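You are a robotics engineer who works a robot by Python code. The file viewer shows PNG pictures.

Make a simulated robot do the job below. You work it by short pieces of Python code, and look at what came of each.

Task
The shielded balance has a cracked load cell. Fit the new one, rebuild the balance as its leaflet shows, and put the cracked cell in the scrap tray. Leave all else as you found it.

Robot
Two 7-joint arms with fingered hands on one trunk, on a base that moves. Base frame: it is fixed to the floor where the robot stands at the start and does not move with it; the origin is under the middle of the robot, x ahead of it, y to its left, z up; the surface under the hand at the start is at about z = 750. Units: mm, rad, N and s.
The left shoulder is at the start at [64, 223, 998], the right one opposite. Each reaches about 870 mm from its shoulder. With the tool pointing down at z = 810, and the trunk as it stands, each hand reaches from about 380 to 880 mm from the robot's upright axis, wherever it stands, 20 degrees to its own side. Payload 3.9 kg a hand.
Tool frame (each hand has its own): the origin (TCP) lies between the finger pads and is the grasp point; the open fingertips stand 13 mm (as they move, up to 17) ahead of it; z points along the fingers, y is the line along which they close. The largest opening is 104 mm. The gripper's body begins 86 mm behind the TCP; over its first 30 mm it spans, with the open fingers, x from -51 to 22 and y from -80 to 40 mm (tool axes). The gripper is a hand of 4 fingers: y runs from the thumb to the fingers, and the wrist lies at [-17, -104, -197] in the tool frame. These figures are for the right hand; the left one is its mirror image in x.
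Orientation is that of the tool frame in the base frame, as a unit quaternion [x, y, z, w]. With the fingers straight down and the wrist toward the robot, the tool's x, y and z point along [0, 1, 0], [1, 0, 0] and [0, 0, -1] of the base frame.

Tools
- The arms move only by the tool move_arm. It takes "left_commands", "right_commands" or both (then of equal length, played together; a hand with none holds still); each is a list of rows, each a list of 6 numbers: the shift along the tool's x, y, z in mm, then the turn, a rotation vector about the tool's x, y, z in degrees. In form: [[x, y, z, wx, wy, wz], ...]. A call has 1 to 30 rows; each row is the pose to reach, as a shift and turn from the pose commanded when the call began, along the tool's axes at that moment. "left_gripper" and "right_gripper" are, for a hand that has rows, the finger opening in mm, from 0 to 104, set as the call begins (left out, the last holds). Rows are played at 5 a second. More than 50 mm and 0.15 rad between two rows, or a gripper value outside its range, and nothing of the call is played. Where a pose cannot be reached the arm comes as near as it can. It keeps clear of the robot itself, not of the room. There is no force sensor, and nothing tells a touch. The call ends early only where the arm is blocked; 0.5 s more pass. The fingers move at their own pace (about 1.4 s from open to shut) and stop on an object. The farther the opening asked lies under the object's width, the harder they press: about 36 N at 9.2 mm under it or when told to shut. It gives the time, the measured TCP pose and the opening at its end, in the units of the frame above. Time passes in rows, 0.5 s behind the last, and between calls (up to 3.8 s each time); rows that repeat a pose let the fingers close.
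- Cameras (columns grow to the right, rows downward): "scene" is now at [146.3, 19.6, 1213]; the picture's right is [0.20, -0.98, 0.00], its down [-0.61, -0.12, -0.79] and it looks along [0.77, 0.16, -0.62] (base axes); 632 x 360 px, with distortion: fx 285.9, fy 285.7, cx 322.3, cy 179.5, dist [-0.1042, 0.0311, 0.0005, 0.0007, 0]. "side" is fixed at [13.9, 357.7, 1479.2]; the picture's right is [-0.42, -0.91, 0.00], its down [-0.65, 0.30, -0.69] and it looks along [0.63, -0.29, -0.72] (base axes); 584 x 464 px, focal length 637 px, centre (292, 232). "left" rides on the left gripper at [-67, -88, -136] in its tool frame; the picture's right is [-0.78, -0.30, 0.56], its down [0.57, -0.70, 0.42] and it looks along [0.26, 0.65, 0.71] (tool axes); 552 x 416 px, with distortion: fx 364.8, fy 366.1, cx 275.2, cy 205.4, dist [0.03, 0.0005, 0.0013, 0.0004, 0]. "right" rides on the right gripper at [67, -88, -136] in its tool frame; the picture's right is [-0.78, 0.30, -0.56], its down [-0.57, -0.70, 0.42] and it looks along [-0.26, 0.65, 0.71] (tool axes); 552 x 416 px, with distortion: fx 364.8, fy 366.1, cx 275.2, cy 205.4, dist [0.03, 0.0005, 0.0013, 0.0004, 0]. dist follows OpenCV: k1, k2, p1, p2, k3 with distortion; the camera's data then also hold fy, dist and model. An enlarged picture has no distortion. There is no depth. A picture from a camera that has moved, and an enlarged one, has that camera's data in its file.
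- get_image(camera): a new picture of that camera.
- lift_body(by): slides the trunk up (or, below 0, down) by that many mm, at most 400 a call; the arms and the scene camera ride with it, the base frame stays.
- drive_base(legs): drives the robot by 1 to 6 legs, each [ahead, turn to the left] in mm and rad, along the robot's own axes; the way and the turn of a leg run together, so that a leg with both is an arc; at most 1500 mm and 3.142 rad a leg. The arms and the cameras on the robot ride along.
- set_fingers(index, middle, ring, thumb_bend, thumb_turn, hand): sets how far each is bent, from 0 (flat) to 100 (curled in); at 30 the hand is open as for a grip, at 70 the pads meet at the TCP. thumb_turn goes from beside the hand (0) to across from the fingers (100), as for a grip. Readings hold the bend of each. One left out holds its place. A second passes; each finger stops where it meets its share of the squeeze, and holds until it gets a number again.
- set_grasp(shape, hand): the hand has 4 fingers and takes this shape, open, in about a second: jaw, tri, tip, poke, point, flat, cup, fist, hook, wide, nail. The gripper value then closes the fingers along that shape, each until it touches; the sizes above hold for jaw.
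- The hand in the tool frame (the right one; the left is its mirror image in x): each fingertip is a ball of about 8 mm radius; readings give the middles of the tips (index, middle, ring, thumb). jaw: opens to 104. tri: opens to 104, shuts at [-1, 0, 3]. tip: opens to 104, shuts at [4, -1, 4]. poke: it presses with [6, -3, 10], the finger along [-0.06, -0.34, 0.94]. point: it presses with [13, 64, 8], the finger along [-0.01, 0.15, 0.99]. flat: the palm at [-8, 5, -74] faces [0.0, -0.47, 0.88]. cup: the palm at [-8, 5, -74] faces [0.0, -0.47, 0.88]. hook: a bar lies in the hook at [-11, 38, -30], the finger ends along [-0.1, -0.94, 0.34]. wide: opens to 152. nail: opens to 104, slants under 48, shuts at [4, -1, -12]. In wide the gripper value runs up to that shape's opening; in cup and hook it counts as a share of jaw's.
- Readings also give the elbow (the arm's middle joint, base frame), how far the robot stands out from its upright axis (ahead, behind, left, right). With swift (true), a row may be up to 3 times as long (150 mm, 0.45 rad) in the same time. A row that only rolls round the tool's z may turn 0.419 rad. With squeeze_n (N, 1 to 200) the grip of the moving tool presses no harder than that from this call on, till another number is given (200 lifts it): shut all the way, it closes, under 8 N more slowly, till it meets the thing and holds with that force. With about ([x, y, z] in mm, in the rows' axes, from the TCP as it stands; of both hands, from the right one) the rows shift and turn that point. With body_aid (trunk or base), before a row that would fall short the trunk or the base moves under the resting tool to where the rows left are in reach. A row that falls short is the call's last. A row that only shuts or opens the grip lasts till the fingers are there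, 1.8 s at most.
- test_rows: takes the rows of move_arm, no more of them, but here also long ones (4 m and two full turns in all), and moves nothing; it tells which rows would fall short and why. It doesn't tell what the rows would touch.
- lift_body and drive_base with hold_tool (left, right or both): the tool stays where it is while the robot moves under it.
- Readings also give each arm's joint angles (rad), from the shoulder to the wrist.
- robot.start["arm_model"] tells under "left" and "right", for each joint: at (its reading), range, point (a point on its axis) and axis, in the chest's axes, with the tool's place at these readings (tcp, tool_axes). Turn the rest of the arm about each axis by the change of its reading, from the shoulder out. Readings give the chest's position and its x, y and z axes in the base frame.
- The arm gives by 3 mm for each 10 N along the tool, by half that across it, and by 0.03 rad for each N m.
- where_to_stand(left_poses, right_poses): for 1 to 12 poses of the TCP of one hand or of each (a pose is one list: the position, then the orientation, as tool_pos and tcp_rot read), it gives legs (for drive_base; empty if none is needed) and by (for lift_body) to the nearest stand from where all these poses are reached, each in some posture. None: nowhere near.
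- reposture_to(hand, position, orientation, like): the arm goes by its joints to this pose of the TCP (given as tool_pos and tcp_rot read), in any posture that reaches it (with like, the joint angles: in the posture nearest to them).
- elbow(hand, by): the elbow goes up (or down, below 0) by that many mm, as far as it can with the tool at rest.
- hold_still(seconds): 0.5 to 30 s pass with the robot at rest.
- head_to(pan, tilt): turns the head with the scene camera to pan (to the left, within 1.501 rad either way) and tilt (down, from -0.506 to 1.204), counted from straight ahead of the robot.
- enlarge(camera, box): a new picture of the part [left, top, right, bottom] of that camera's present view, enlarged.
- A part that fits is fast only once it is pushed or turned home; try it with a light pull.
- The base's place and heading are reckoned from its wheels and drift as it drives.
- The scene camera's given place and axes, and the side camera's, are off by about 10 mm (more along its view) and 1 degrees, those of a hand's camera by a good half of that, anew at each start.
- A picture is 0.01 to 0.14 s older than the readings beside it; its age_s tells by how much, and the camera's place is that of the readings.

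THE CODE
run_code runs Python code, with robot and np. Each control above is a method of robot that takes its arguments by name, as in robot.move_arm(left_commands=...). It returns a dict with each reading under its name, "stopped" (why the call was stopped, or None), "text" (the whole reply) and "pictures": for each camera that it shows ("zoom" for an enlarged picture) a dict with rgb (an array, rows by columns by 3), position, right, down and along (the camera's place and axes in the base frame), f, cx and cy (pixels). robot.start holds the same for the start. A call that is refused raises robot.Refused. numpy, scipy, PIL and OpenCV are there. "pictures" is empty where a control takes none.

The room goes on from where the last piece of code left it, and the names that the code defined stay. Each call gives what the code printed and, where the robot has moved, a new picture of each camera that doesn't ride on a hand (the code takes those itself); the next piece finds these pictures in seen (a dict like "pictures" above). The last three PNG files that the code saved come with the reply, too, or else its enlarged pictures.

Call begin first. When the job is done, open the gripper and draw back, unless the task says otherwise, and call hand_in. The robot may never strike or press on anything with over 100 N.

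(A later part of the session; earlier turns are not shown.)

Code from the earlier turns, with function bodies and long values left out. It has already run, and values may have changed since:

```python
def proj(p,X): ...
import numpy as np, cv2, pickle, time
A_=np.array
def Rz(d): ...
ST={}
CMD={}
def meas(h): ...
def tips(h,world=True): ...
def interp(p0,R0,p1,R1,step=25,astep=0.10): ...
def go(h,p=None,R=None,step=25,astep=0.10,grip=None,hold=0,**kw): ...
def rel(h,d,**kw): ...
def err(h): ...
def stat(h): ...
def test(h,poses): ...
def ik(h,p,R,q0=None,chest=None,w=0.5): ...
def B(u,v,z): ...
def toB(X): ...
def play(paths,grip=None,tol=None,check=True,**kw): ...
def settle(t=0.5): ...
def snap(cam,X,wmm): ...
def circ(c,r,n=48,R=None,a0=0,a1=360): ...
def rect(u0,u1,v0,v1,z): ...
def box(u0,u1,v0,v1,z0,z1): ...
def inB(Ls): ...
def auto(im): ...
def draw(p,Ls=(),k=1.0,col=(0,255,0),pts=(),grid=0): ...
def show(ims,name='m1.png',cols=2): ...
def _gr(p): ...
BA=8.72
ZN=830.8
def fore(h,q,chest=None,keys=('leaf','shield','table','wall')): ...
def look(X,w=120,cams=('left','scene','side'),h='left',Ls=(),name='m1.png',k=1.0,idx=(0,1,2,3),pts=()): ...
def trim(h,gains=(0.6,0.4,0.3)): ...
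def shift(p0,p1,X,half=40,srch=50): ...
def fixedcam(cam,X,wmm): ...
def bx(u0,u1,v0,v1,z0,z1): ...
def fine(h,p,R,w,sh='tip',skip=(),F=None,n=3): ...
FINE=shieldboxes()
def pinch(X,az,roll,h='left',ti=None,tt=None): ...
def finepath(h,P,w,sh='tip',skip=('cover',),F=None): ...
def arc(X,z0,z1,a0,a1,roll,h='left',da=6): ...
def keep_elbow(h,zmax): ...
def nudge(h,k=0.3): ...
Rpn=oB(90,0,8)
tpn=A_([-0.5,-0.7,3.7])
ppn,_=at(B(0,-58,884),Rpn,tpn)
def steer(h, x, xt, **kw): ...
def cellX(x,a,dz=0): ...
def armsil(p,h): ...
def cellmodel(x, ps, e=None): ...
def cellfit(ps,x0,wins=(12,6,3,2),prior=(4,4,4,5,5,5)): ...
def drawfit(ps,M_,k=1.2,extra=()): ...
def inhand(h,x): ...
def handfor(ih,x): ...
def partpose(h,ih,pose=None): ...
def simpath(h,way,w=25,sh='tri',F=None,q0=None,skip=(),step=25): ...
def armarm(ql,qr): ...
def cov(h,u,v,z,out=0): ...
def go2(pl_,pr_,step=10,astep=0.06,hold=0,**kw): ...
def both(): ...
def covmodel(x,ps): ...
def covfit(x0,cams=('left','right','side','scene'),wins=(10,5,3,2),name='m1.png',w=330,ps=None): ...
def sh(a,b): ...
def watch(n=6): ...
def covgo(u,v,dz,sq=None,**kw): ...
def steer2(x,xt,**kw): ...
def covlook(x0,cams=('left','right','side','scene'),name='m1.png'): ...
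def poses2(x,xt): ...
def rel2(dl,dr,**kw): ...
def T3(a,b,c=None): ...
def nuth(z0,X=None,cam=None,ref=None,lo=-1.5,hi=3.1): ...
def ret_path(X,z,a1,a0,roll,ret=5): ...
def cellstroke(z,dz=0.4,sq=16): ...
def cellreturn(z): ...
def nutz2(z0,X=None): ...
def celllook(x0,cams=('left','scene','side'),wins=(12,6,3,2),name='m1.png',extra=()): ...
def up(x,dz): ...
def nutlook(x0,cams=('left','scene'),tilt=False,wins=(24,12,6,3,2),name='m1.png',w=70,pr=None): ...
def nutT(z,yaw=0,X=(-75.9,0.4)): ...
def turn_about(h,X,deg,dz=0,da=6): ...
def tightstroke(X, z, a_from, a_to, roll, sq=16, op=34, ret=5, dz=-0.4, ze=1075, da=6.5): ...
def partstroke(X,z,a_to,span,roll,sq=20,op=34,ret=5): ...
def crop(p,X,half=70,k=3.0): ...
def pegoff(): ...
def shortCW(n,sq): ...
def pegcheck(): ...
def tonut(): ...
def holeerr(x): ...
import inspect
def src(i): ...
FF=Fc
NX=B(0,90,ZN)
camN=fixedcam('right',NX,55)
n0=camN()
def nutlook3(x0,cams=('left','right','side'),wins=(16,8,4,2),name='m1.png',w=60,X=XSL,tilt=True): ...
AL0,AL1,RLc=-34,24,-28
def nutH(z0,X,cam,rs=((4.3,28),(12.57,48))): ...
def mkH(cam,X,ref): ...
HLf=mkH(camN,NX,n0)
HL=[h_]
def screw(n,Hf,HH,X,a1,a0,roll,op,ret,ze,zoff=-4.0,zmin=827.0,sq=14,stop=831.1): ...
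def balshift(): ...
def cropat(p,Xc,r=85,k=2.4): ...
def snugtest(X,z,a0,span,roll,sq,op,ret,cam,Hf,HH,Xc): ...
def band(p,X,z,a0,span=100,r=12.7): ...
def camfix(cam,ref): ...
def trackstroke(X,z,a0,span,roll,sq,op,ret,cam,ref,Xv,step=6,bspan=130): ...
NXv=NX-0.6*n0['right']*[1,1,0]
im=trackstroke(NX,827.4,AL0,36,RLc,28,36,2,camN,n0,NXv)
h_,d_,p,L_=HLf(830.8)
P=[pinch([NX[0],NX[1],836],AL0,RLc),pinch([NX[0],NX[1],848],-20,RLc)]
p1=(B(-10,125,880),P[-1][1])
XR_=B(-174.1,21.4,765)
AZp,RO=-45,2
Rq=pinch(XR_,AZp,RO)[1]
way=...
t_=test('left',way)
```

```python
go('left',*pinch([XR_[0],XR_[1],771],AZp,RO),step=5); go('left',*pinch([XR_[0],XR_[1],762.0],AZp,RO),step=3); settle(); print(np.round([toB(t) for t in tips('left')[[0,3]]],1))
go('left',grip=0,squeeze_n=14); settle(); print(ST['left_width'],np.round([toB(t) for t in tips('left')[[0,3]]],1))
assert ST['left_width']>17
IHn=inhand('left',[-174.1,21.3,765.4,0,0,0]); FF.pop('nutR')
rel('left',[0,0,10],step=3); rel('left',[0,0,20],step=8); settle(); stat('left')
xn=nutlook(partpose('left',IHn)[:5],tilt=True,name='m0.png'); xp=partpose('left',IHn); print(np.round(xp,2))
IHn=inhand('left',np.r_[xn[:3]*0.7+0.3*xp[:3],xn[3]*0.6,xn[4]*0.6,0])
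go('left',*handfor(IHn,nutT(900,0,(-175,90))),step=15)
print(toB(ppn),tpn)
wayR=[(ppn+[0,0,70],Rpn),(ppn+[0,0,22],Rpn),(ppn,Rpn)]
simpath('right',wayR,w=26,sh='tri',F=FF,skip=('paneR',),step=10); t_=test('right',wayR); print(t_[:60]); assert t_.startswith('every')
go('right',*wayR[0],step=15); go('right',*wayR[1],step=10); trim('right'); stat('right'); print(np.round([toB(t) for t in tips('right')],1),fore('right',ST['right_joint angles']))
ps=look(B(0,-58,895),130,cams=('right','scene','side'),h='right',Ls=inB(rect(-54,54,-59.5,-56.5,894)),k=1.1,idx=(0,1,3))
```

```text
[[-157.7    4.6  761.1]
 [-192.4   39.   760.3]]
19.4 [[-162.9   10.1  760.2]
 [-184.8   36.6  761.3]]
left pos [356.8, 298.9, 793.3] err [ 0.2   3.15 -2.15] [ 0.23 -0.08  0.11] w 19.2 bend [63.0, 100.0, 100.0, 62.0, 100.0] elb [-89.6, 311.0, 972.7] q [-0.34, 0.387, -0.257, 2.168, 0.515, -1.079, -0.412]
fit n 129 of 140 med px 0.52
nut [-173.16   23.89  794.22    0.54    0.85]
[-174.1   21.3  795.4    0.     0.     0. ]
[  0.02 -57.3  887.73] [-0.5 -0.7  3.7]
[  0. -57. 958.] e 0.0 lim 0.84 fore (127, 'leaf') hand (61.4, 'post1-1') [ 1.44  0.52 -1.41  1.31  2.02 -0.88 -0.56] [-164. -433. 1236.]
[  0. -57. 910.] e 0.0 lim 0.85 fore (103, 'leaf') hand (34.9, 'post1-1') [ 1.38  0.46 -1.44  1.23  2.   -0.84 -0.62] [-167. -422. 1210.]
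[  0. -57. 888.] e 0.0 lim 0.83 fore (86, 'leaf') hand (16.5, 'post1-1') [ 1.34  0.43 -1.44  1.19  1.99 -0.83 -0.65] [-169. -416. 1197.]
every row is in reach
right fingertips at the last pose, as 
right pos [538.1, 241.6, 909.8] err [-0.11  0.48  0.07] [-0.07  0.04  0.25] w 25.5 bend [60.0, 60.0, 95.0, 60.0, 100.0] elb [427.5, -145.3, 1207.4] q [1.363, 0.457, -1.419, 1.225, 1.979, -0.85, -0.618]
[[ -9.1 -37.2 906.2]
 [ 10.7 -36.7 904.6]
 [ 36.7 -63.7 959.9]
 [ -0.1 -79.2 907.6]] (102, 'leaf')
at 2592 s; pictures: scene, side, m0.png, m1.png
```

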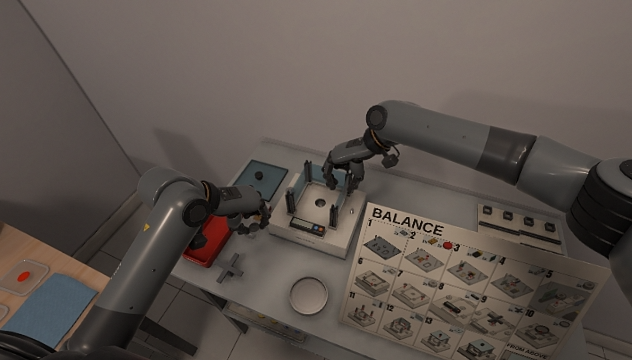

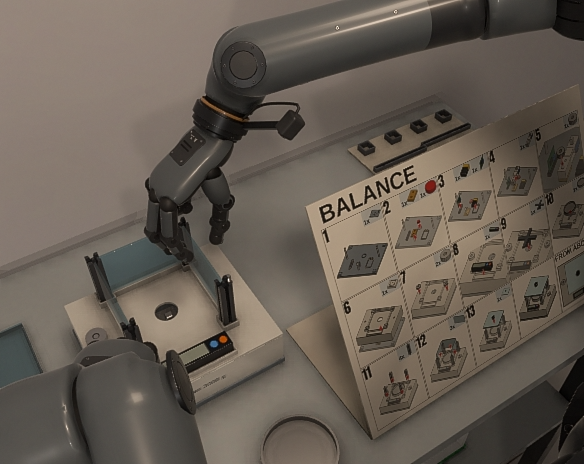

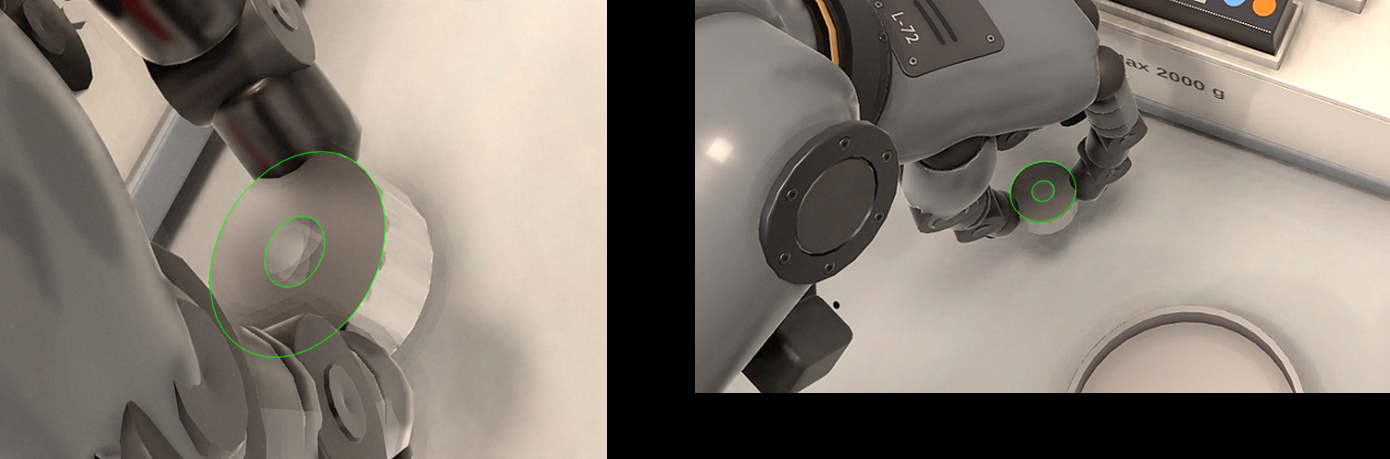

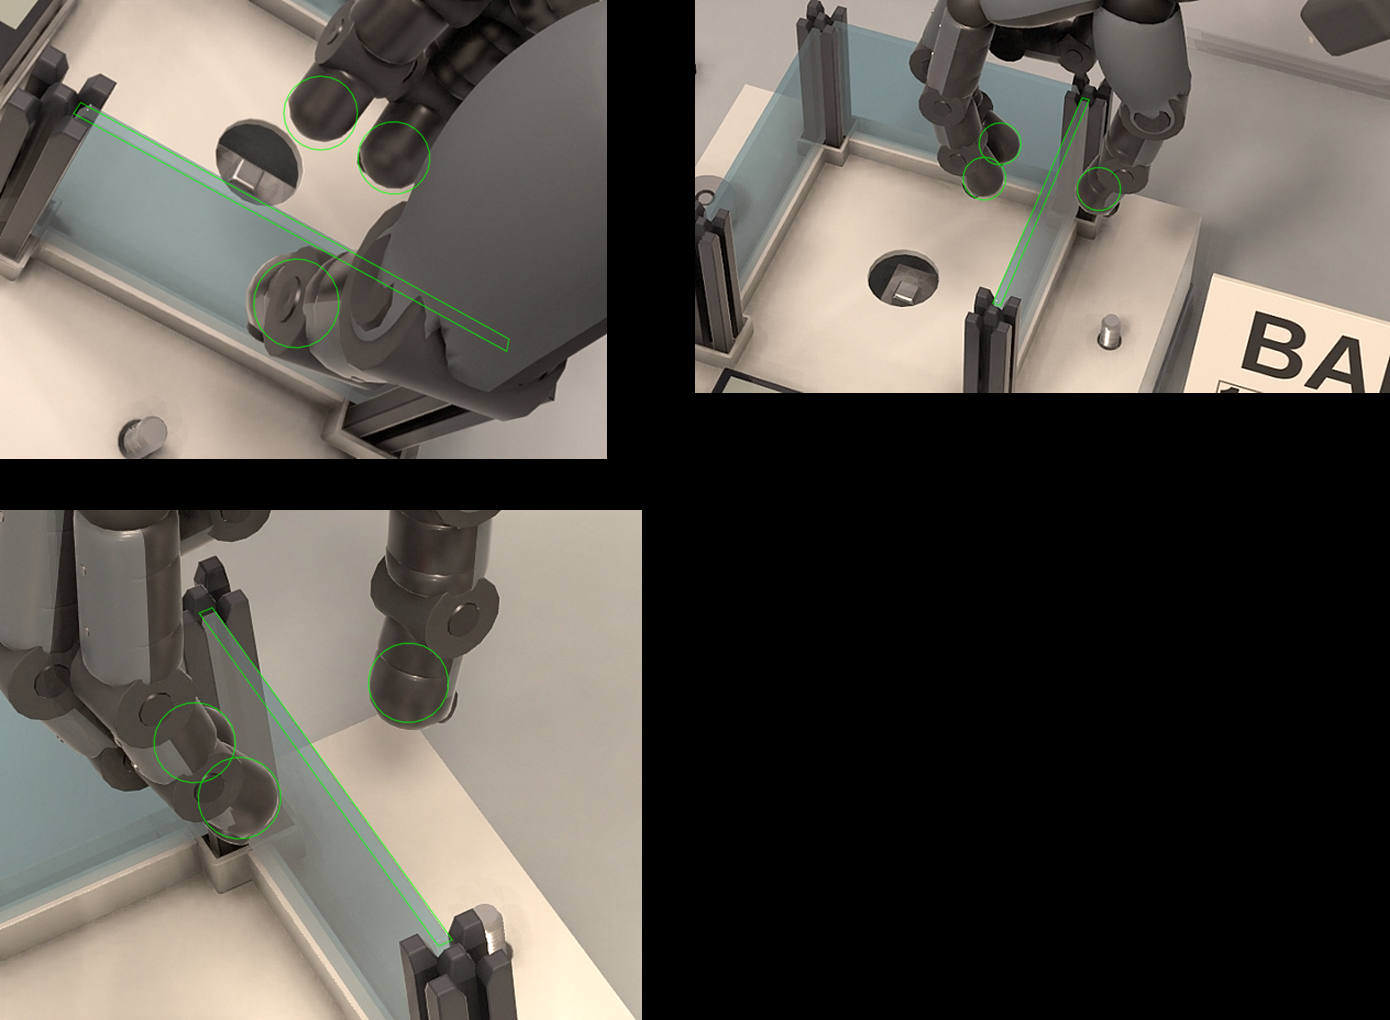

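```python
PF=B(-58,-58,890); PB=B(58,-58,845)
camP=fixedcam('scene',B(0,-58,870),130); P0_=camP()
def postshift():
    p=camP(); return np.round(shift(P0_,p,B(-58,-58,875),half=22,srch=30)[0],1),np.round(shift(P0_,p,B(58,-64,826),half=14,srch=20)[0],1)
go('right',ppn,step=6); settle(); stat('right'); print(fore('right',ST['right_joint angles']))
go('right',grip=0,squeeze_n=12); settle(); stat('right'); print(np.round([toB(t) for t in tips('right')],1),postshift())
go('right',grip=0,squeeze_n=24); settle(); pane_grip=meas('right'); pane_gripC=CMD['right']
rel('right',[0,0,12],step=3); settle(); stat('right'); print(postshift())
ps=look(B(0,-58,870),150,cams=('right','side'),h='right',Ls=inB(box(-54,54,-59.5,-56.5,836,906)),k=1.2,idx=(0,1,3))
```

```text
right pos [538.5, 241.0, 888.4] err [ 0.29 -0.12  0.67] [-0.07  0.04  0.25] w 25.5 bend [60.0, 60.0, 95.0, 60.0, 100.0] elb [422.9, -141.4, 1194.5] q [1.326, 0.422, -1.417, 1.175, 1.965, -0.843, -0.654]
(85, 'leaf')
right pos [538.5, 241.1, 888.8] err [ 0.29 -0.02  1.07] [-0.09  0.16  0.02] w 0.0 bend [69.0, 70.0, 99.0, 70.0, 100.0] elb [422.9, -141.4, 1194.5] q [1.326, 0.422, -1.417, 1.175, 1.967, -0.843, -0.653]
[[ -7.3 -51.6 884. ]
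 [ 11.2 -50.1 883.8]
 [ 38.5 -64.3 944.4]
 [ -0.9 -65.4 886. ]] (array([0.1, 0.2]), array([0.2, 8.4]))
right pos [536.9, 240.5, 899.8] err [-1.31 -0.62  0.07] [-0.09  0.16  0.02] w 0.0 bend [69.0, 71.0, 100.0, 70.0, 100.0] elb [424.8, -144.8, 1196.8] q [1.339, 0.443, -1.41, 1.203, 1.963, -0.85, -0.632]
(array([0.1, 0.1]), array([0. , 0.4]))
at 2599 s; pictures: scene, side, m1.png
```

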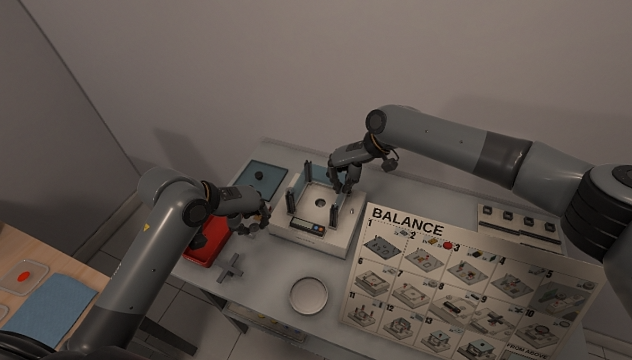

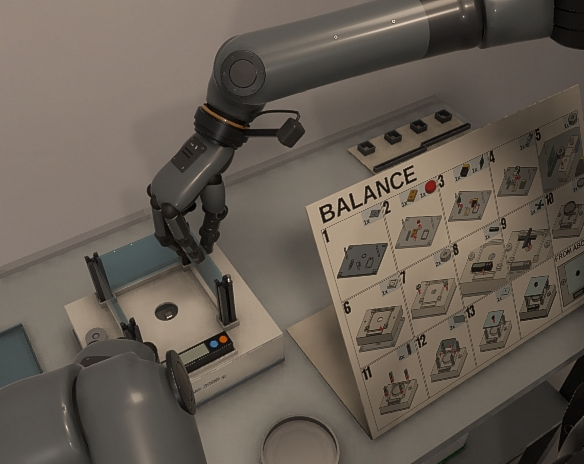

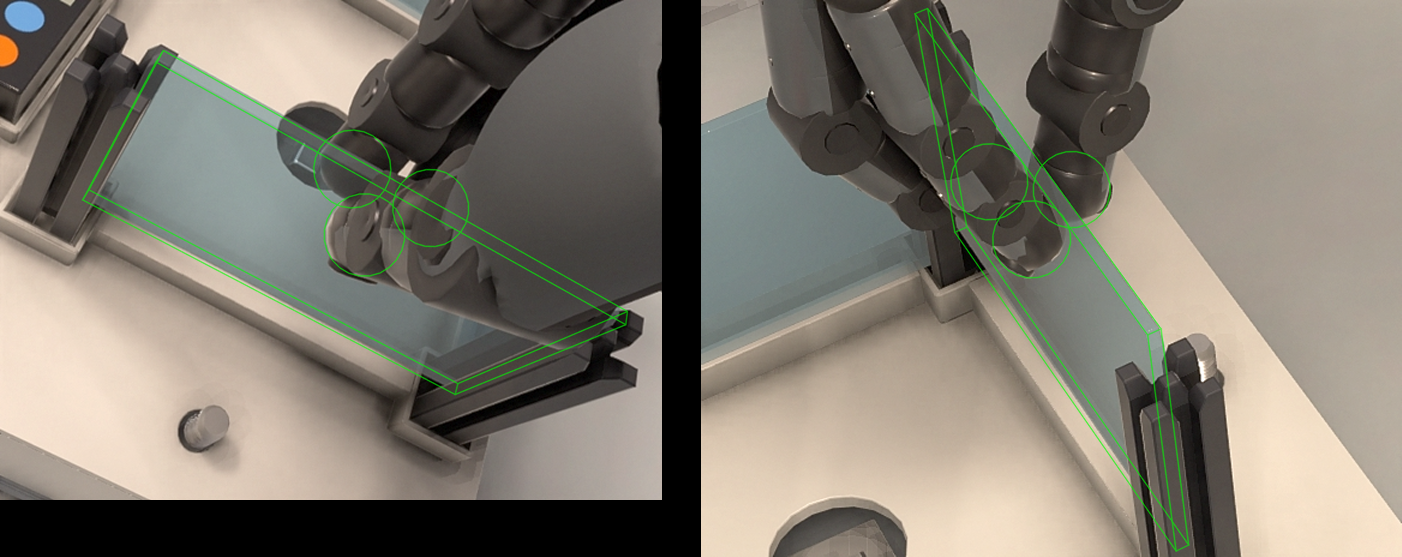

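```python
rel('right',Rz(BA)@[0.5,0,0]+[0,0,30],step=5); settle(); print(postshift(),err('right'))
rel('right',[0,0,42],step=5); settle(); stat('right'); print(postshift())
pane_out=CMD['right']
pr_out=snap('right',CMD['right'][0]+[0,0,-30],170)
go('right',grip=0,squeeze_n=30)
rel('right',[0,0,25],step=10)
way=[(B(25,-275,1010),Rpn)]; simpath('right',way,w=22,sh='tri',F=FF,skip=('paneR',))
go('right',*way[0],step=15); settle(1); stat('right'); print(fore('right',ST['right_joint angles']))
paneF=FF.pop('paneR'); FINE.pop('paneR',None)
NX=B(0,-90,ZN); camN=fixedcam('right',NX,60); n0=camN(); pr2=snap('right',CMD['right'][0]+[0,0,-30],170)
Ls=inB([circ((0,-90,830),2.6),circ((0,-90,816),5)])
show([draw(n0,Ls,1),draw(snap('scene',NX,60),Ls,1),draw(snap('side',NX,50),Ls,1),auto(pr_out['rgb']),auto(pr2['rgb'])],cols=3)
```

```text
(array([ 0.3, -2.6]), array([-3.8, -9.4])) (array([-1.5 ,  0.91,  0.67]), array([-0.08,  0.04,  0.02]))
right pos [536.9, 239.7, 971.6] err [-1.8  -1.49 -0.13] [ 0.06 -0.06  0.24] w 0.0 bend [69.0, 71.0, 100.0, 70.0, 100.0] elb [430.1, -157.4, 1245.5] q [1.468, 0.541, -1.414, 1.319, 2.037, -0.892, -0.552]
(array([-0. , -0.7]), array([-4.3, -6.7]))
[  25. -275. 1010.] e 0.0 lim 0.67 fore (134, 'wall') hand (95.6, 'post1-1') [ 1.35  1.07 -1.31  1.55  2.2  -1.09 -0.83] [-212. -581. 1267.]
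right pos [596.3, 28.8, 1010.2] err [ 0.4  -0.92  0.2 ] [-0.07  0.05  0.26] w 0.0 bend [69.0, 71.0, 100.0, 70.0, 100.0] elb [409.5, -310.0, 1265.6] q [1.351, 1.066, -1.304, 1.545, 2.197, -1.098, -0.836]
(133, 'wall')
at 2610 s; pictures: scene, side, m1.png
```

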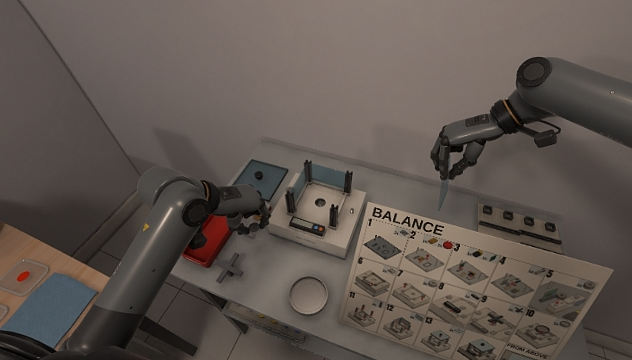

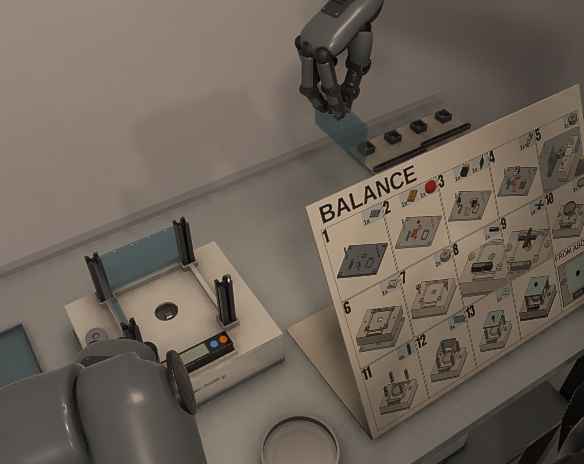

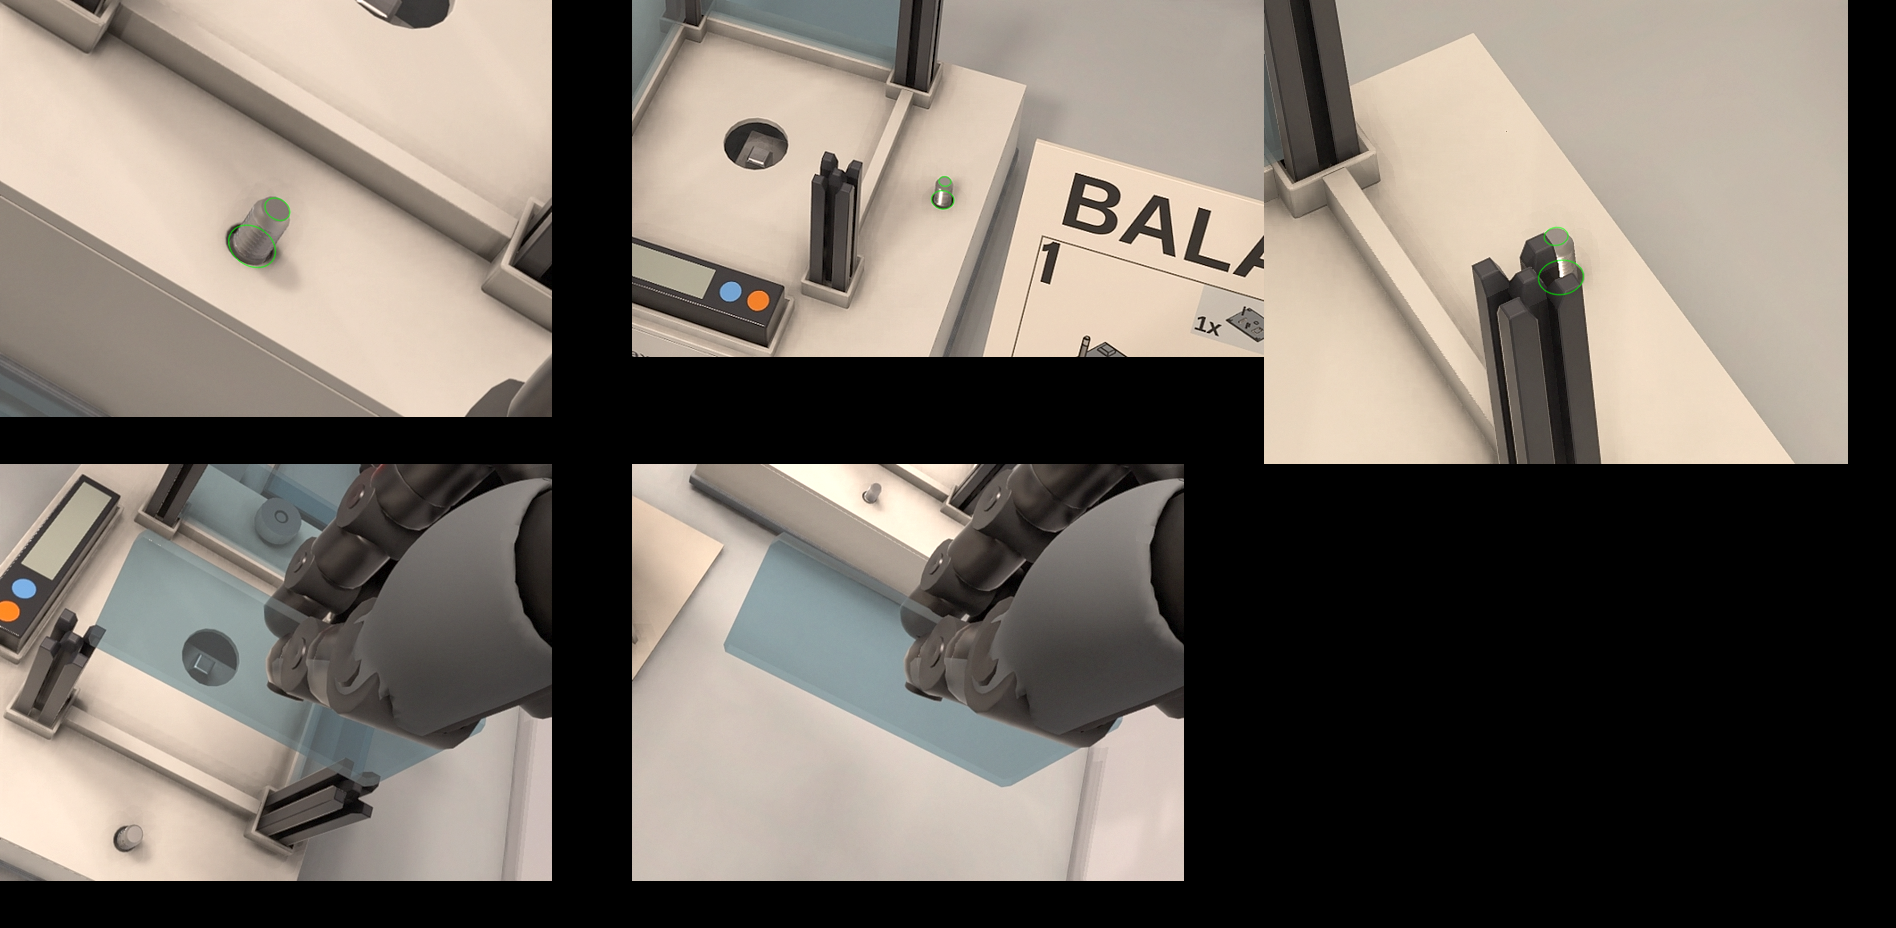

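```python
XSR=(0.1,-90.0)
way=[handfor(IHn,nutT(945,-10,(-150,60))),handfor(IHn,nutT(945,-30,(-70,-20))),handfor(IHn,nutT(935,-45,XSR)),handfor(IHn,nutT(875,-45,XSR)),handfor(IHn,nutT(858,-25,XSR)),handfor(IHn,nutT(849,-21,XSR))]
simpath('left',way+[handfor(IHn,nutT(835,-21,XSR)),handfor(IHn,nutT(835,-96,XSR))],w=22,sh='tip',F=FF,skip=('cover',),step=8); t_=test('left',way); print(t_[:60]); assert t_.startswith('every')
for w_ in way[:3]: go('left',*w_,step=15,astep=0.07)
stat('left'); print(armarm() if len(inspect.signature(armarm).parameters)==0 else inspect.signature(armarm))
```

```text
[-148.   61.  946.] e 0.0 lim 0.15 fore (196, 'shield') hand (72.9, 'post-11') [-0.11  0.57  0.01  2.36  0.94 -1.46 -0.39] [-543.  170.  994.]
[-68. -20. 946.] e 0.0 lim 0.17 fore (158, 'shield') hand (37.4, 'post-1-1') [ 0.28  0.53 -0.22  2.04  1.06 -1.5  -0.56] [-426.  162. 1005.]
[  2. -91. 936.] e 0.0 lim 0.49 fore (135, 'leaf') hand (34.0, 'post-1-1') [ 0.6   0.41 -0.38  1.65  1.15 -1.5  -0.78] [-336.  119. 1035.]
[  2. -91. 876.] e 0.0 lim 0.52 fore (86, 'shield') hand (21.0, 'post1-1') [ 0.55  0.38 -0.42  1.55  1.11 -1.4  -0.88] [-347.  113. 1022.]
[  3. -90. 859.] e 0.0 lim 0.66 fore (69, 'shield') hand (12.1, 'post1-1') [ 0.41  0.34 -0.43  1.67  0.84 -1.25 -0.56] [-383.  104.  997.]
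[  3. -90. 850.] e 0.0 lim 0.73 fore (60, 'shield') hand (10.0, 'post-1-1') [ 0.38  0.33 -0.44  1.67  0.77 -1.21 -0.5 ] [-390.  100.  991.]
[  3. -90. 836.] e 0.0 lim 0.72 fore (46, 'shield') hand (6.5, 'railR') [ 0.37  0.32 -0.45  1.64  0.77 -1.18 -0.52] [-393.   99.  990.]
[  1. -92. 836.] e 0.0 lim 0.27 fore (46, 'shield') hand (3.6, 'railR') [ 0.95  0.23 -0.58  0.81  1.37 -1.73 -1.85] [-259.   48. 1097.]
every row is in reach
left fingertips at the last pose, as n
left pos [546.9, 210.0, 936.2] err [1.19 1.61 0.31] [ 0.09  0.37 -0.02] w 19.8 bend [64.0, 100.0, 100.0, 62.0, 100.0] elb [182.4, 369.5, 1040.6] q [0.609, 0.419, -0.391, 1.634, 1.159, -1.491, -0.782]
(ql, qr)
at 2615 s; pictures: scene, side
```

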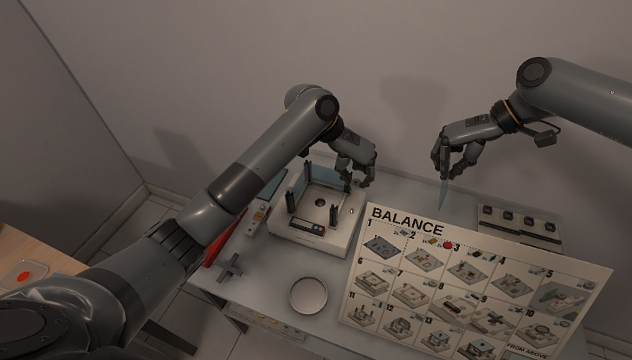

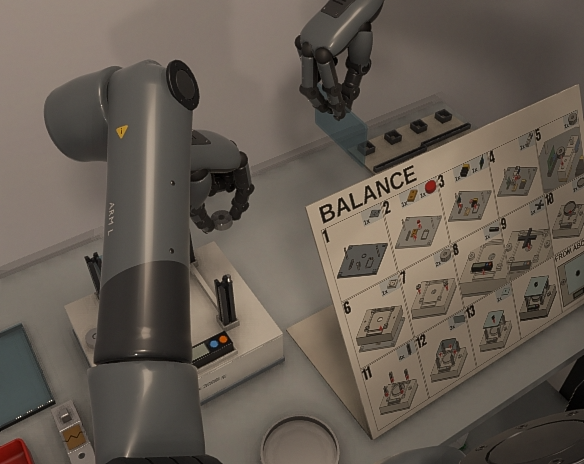

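```python
for w_ in way[3:]: go('left',*w_,step=8,astep=0.05)
trim('left',(0.6,0.3)); stat('left'); print(fore('left',ST['left_joint angles']))
xn=nutlook3(nutT(849,0,XSR),cams=('left','right','scene'),X=XSR)
```

```text
left pos [545.6, 209.4, 849.3] err [-0.06 -0.03 -0.59] [ 0.17  0.22 -0.1 ] w 19.8 bend [64.0, 100.0, 100.0, 62.0, 100.0] elb [132.0, 345.1, 996.2] q [0.396, 0.351, -0.461, 1.665, 0.791, -1.201, -0.478]
(60, 'shield')
fit n 163 of 210 med px 0.83
nut [  0.15 -90.41 849.12  -2.02   0.83]
bottom [ -0.05 -90.9  835.13]
at 2622 s; pictures: scene, side, m1.png
```

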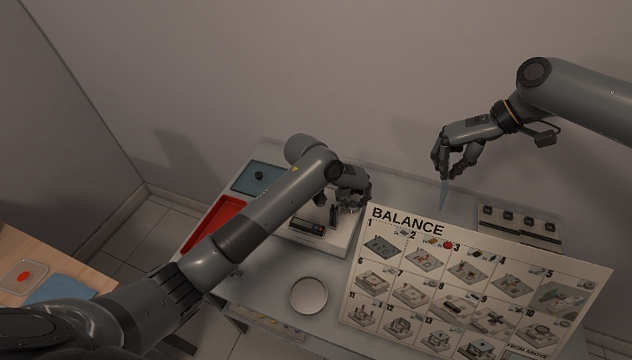

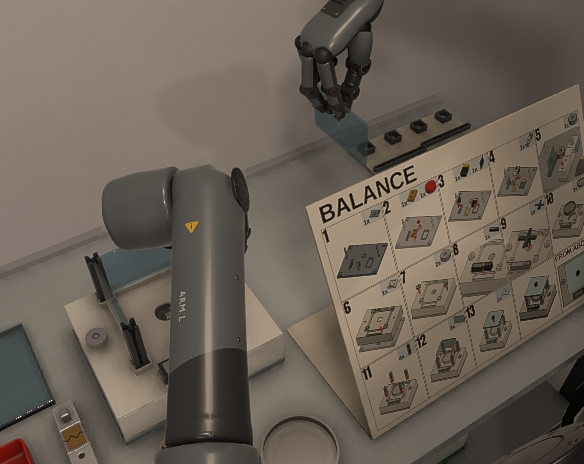

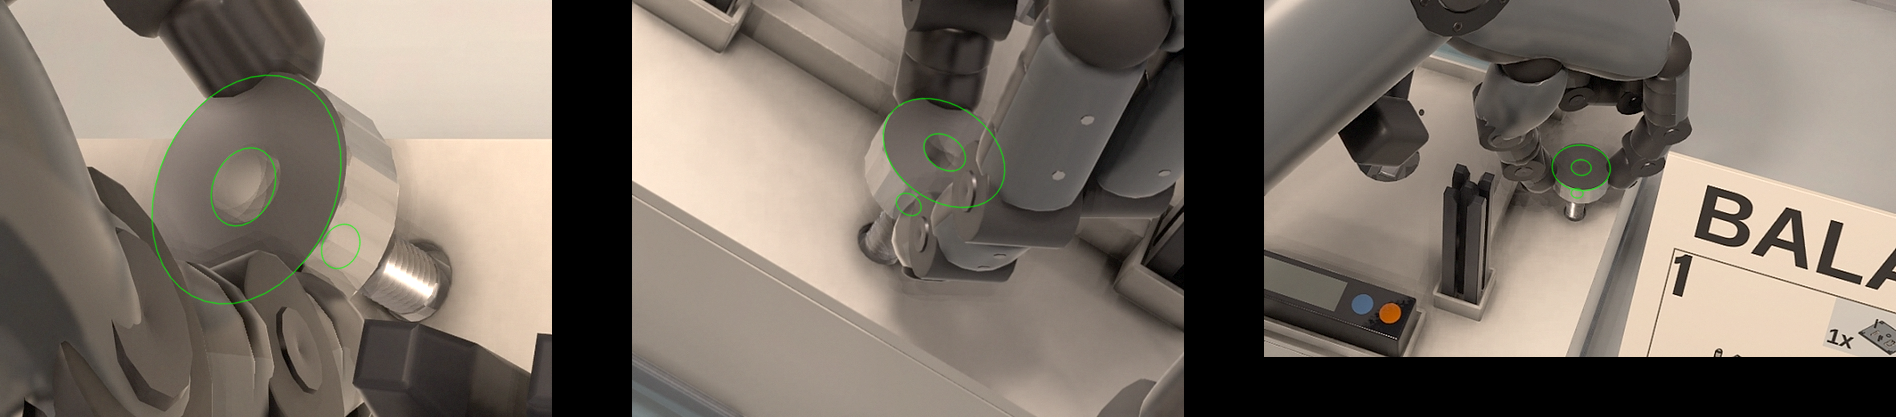

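```python
steer('left',np.r_[xn[:3],xn[3]*0.6,xn[4]*0.6,0],nutT(846.5,0,XSR),step=1.5); settle(); xn=nutlook3(nutT(846.5,0,XSR),cams=('left','right','scene'),X=XSR,name='m0.png'); print(err('left'))
d=A_(XSR)-xn[:2]
if np.linalg.norm(d)<1.6:
    rel('left',Rz(BA)@[d[0]*0.6,d[1]*0.6,0]+[0,0,-1]); rel('left',[0,0,-5],step=1.2); settle(); xn=nutlook3(nutT(840.5,0,XSR),cams=('left','right','scene'),X=XSR); print(err('left'))
```

```text
fit n 174 of 210 med px 0.57
nut [ -0.14 -89.49 846.43   0.84  -1.31]
bottom [  0.18 -89.28 832.44]
(array([ 0.46,  1.39, -0.01]), array([ 0.24, -0.03, -0.06]))
fit n 158 of 210 med px 1.01
nut [ -0.87 -90.97 840.74  -3.45   0.95]
bottom [ -1.1  -91.81 826.77]
(array([-0.03, -0.83, -0.11]), array([ 0.24, -0.03, -0.06]))
at 2626 s; pictures: scene, side, m0.png, m1.png
```

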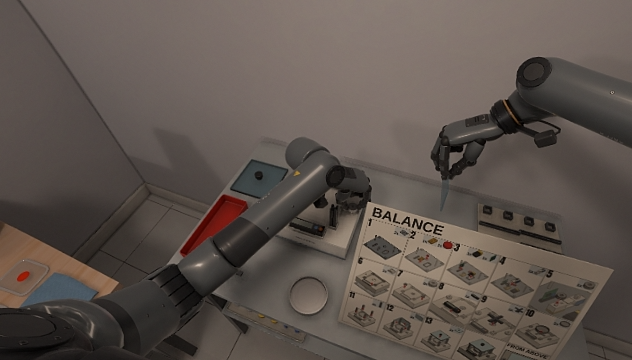

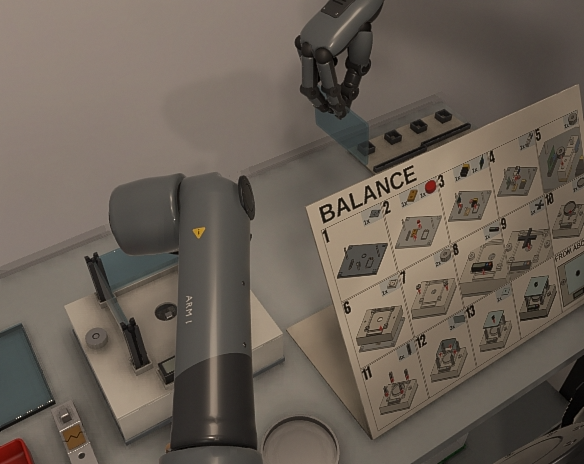

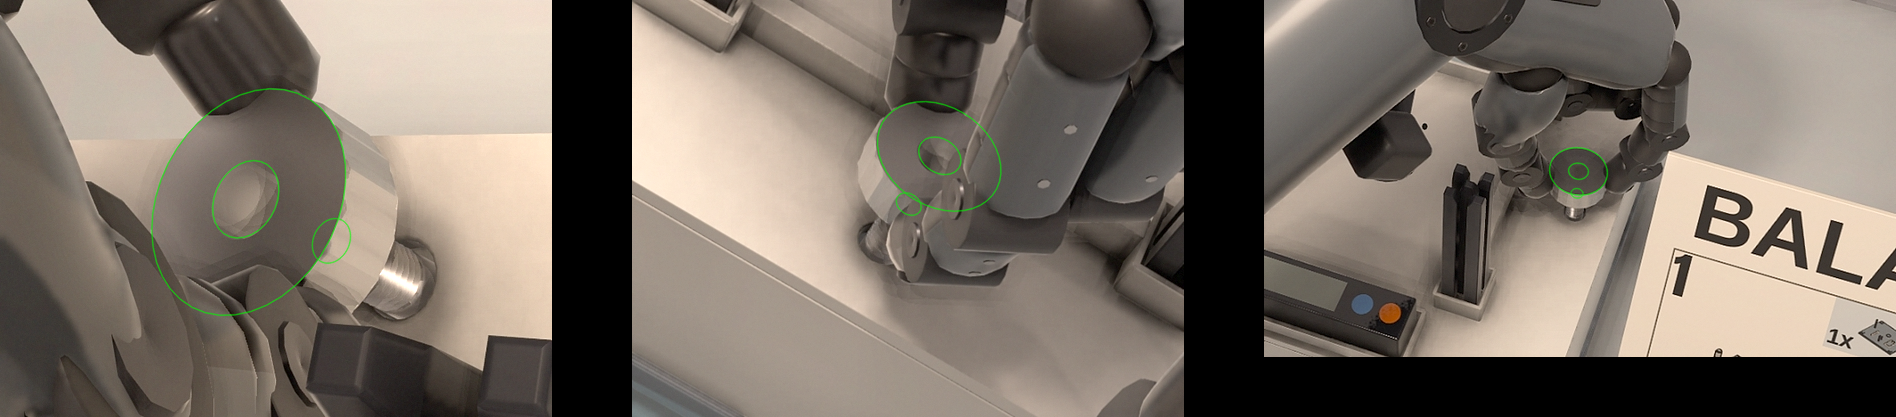

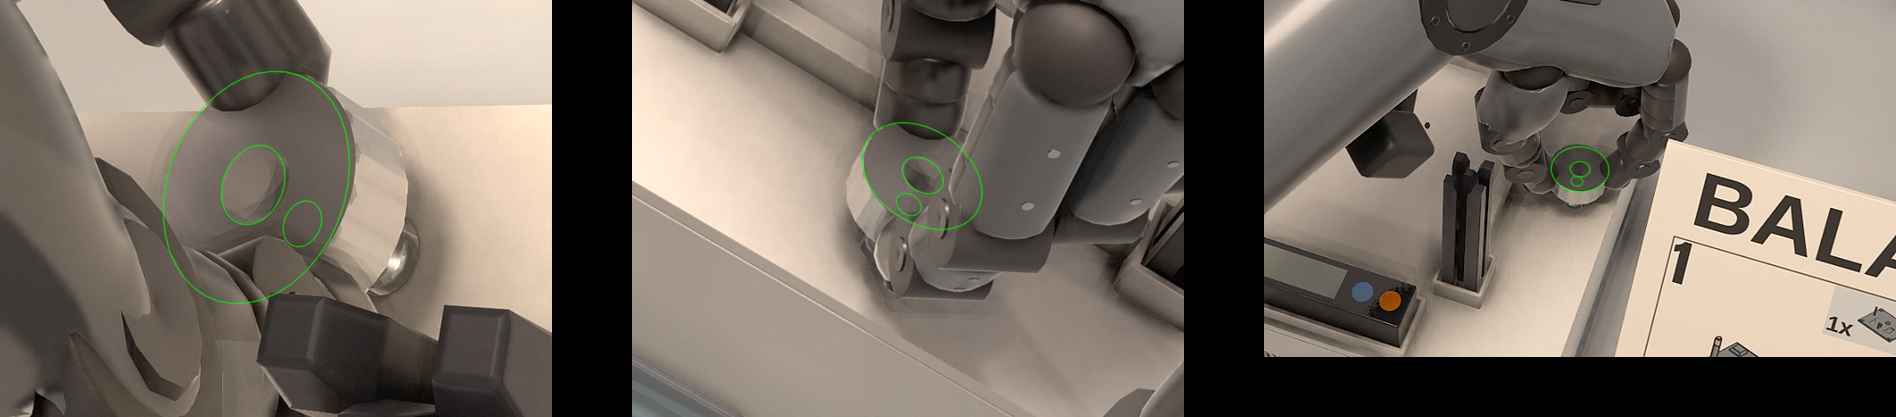

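```python
rel('left',Rz(BA)@[0.3,0.4,0]+[0,0,-5.2],step=1.2); settle(); xn=nutlook3(nutT(835.8,0,XSR),cams=('left','right','scene'),X=XSR); print(err('left'),ST['left_width'])
print(np.round([toB(t) for t in tips('left')[[0,3]]],1))
P=turn_about('left',NX,-74,-0.3,4); print(finepath('left',P,22,'tip',skip=('cover',),F=FF),fine('left',*P[-1],32,'tip',skip=('cover',),F=FF))
```

```text
fit n 178 of 210 med px 0.59
nut [  0.55 -90.48 835.78   0.27  -2.03]
bottom [  1.04 -90.41 821.79]
(array([ 0.33, -0.27,  0.59]), array([ 0.24, -0.03, -0.06])) 18.5
[[   5.1 -105.6  834. ]
 [  -5.5  -75.5  833. ]]
(3.6, 'railR') [(6.1, 'railR'), (12.4, 'post1-1'), (18.9, 'paneB')]
at 2628 s; pictures: scene, side, m1.png
```

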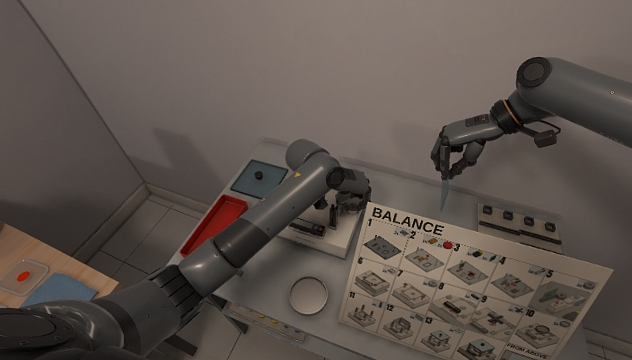

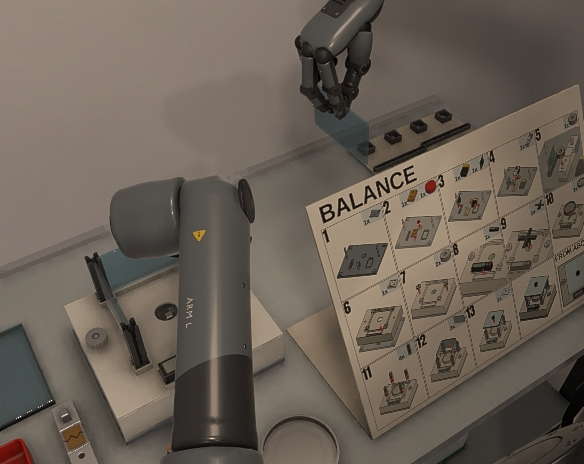

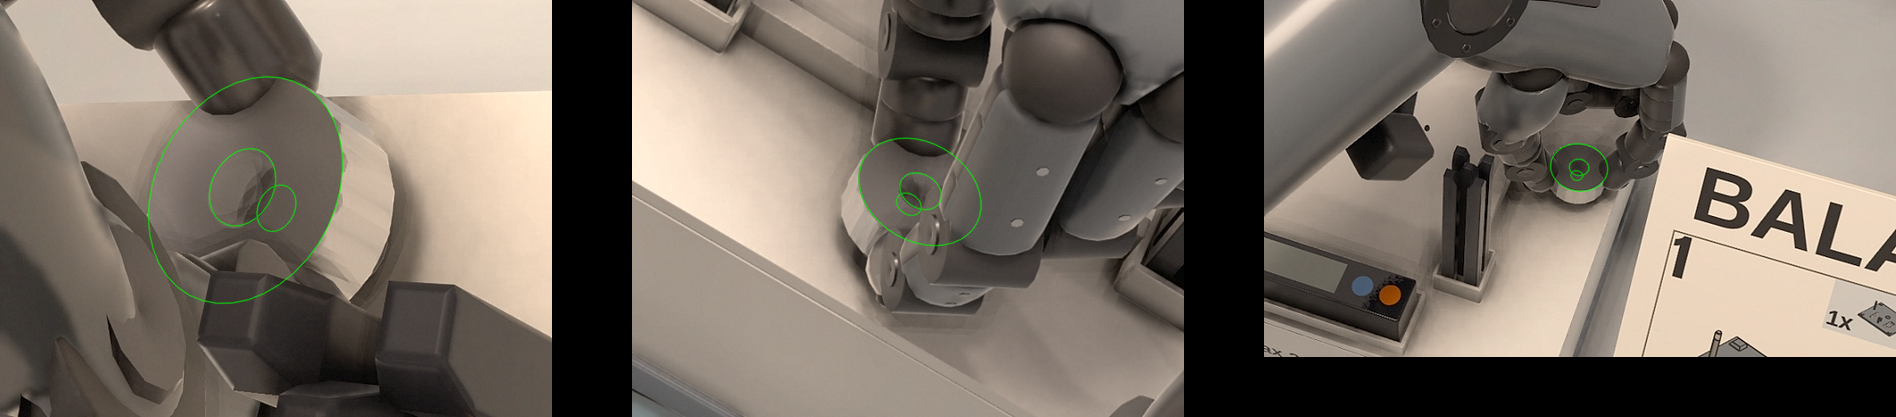

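```python
rel('left',[0,0,-2.0],step=1); settle()
P=turn_about('left',NX,-74,-0.4,4); play({'left':P},check=False); settle(); stat('left'); print(np.round([toB(t) for t in tips('left')[[0,3]]],1),fore('left',ST['left_joint angles']))
xn=nutlook3(nutT(835.5,0,XSR),cams=('left','right','scene'),X=XSR,name='m0.png')
if abs(xn[2]-835.5)<1.2 and np.hypot(xn[3],xn[4])<4:
    go('left',grip=32); settle()
    HRf=mkH(camN,NX,n0); h_,d_,p,L_=HRf(835.6); print(h_,d_); HR=[h_]
    show([draw(p,L_,1),draw(snap('left',NX,70),[],1)],cols=2)
```

```text
left pos [545.4, 208.7, 834.7] err [0.34 2.3  0.99] [0.21 0.16 0.05] w 18.4 bend [65.0, 100.0, 100.0, 63.0, 100.0] elb [260.6, 314.7, 1097.4] q [0.939, 0.262, -0.62, 0.859, 1.405, -1.693, -1.826]
[[-13.3 -97.9 831.8]
 [ 12.8 -77.8 832.2]] (46, 'shield')
fit n 141 of 210 med px 0.79
nut [ -0.61 -89.   834.28  -0.68   0.17]
bottom [ -0.65 -89.17 820.28]
at 2634 s; pictures: scene, side, m0.png
```

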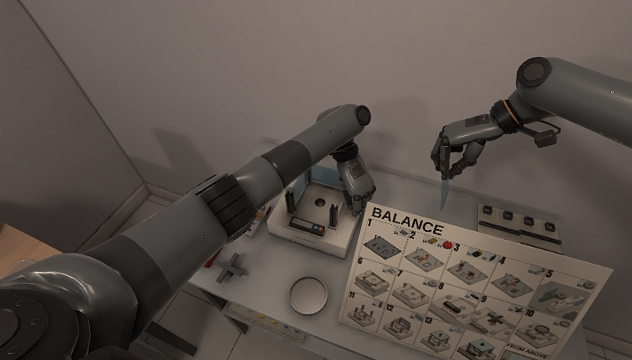

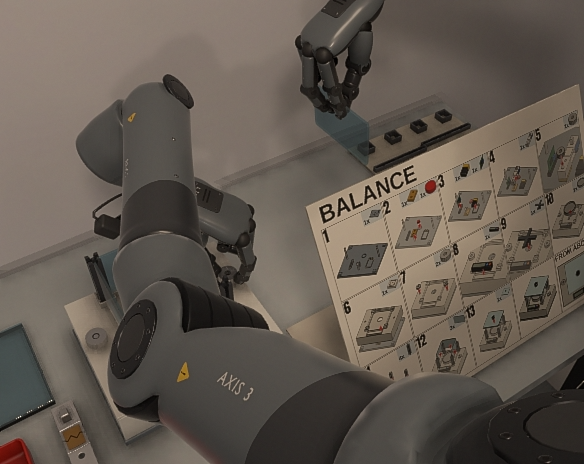

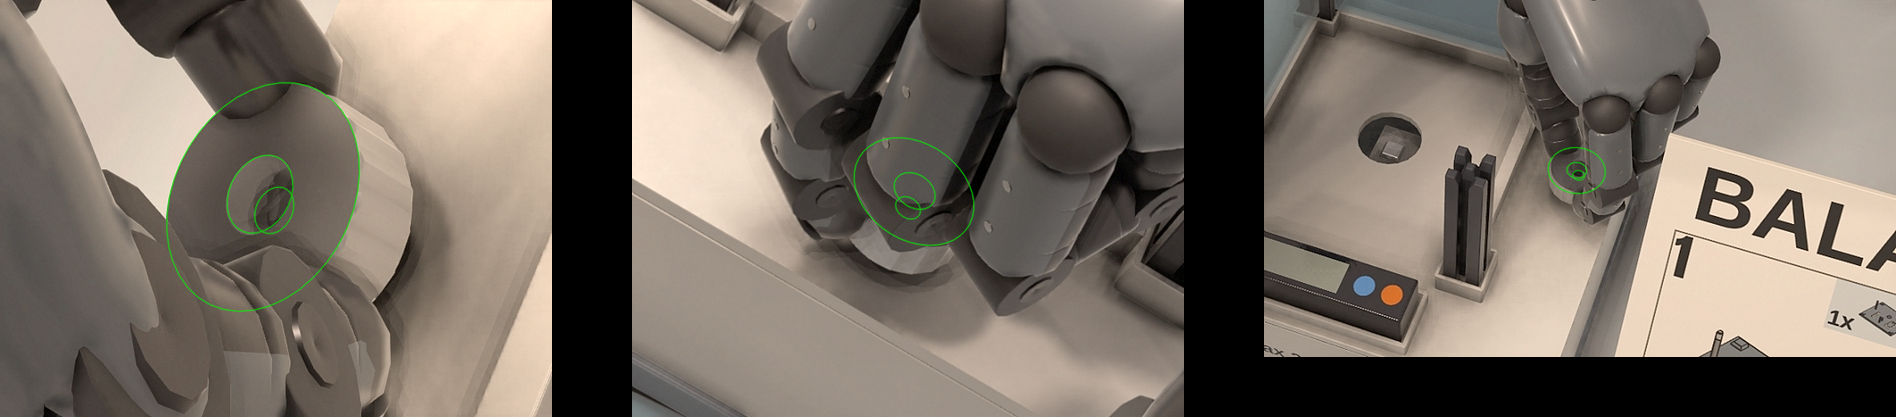

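```python
go('left',grip=32); settle()
AR0,AR1=-141,-64; NP=B(0.3,-90.5,0)
HRf=mkH(camN,NX,n0)
def backswing(z,ret=11,a1=AR1):
    P=[pinch([NP[0],NP[1],z+ret*0.6],AR0,RO)]+arc(NP,z+ret,z+ret,AR0,a1,RO,da=8)
    nudge('left',0.2); play({'left':P},check=False); nudge('left',0.2); go('left',*pinch([NP[0],NP[1],z+ret*0.5],a1,RO)); settle(0.5)
def gripturn(z,sq=14,a1=AR1,dz=-0.3):
    go('left',*pinch([NP[0],NP[1],z],a1,RO)); go('left',grip=0,squeeze_n=sq); w0=ST['left_width']
    play({'left':arc(NP,z,z+dz,a1,AR0,RO,da=6.5)},check=False); w1=ST['left_width']; e=err('left'); f=fore('left',ST['left_joint angles'])
    go('left',grip=32); return w0,w1,e[0].tolist(),round(ST['left_elbow'][2]),f
backswing(832.3); keep_elbow('left',1010); h_,d_,p,L_=HRf(835.6); print(h_,d_); HR=[h_]; stat('left')
show([draw(p,L_,1),draw(snap('left',NX,70),[],1)],cols=2)
```

```text
835.54 -0.51
left pos [545.4, 210.5, 841.5] err [-1.47 -0.11  0.25] [ 0.03  0.19 -0.09] w 33.3 bend [58.0, 93.0, 95.0, 57.0, 100.0] elb [126.7, 345.1, 996.0] q [0.391, 0.363, -0.487, 1.656, 0.77, -1.166, -0.436]
at 2639 s; pictures: scene, side, m1.png
```

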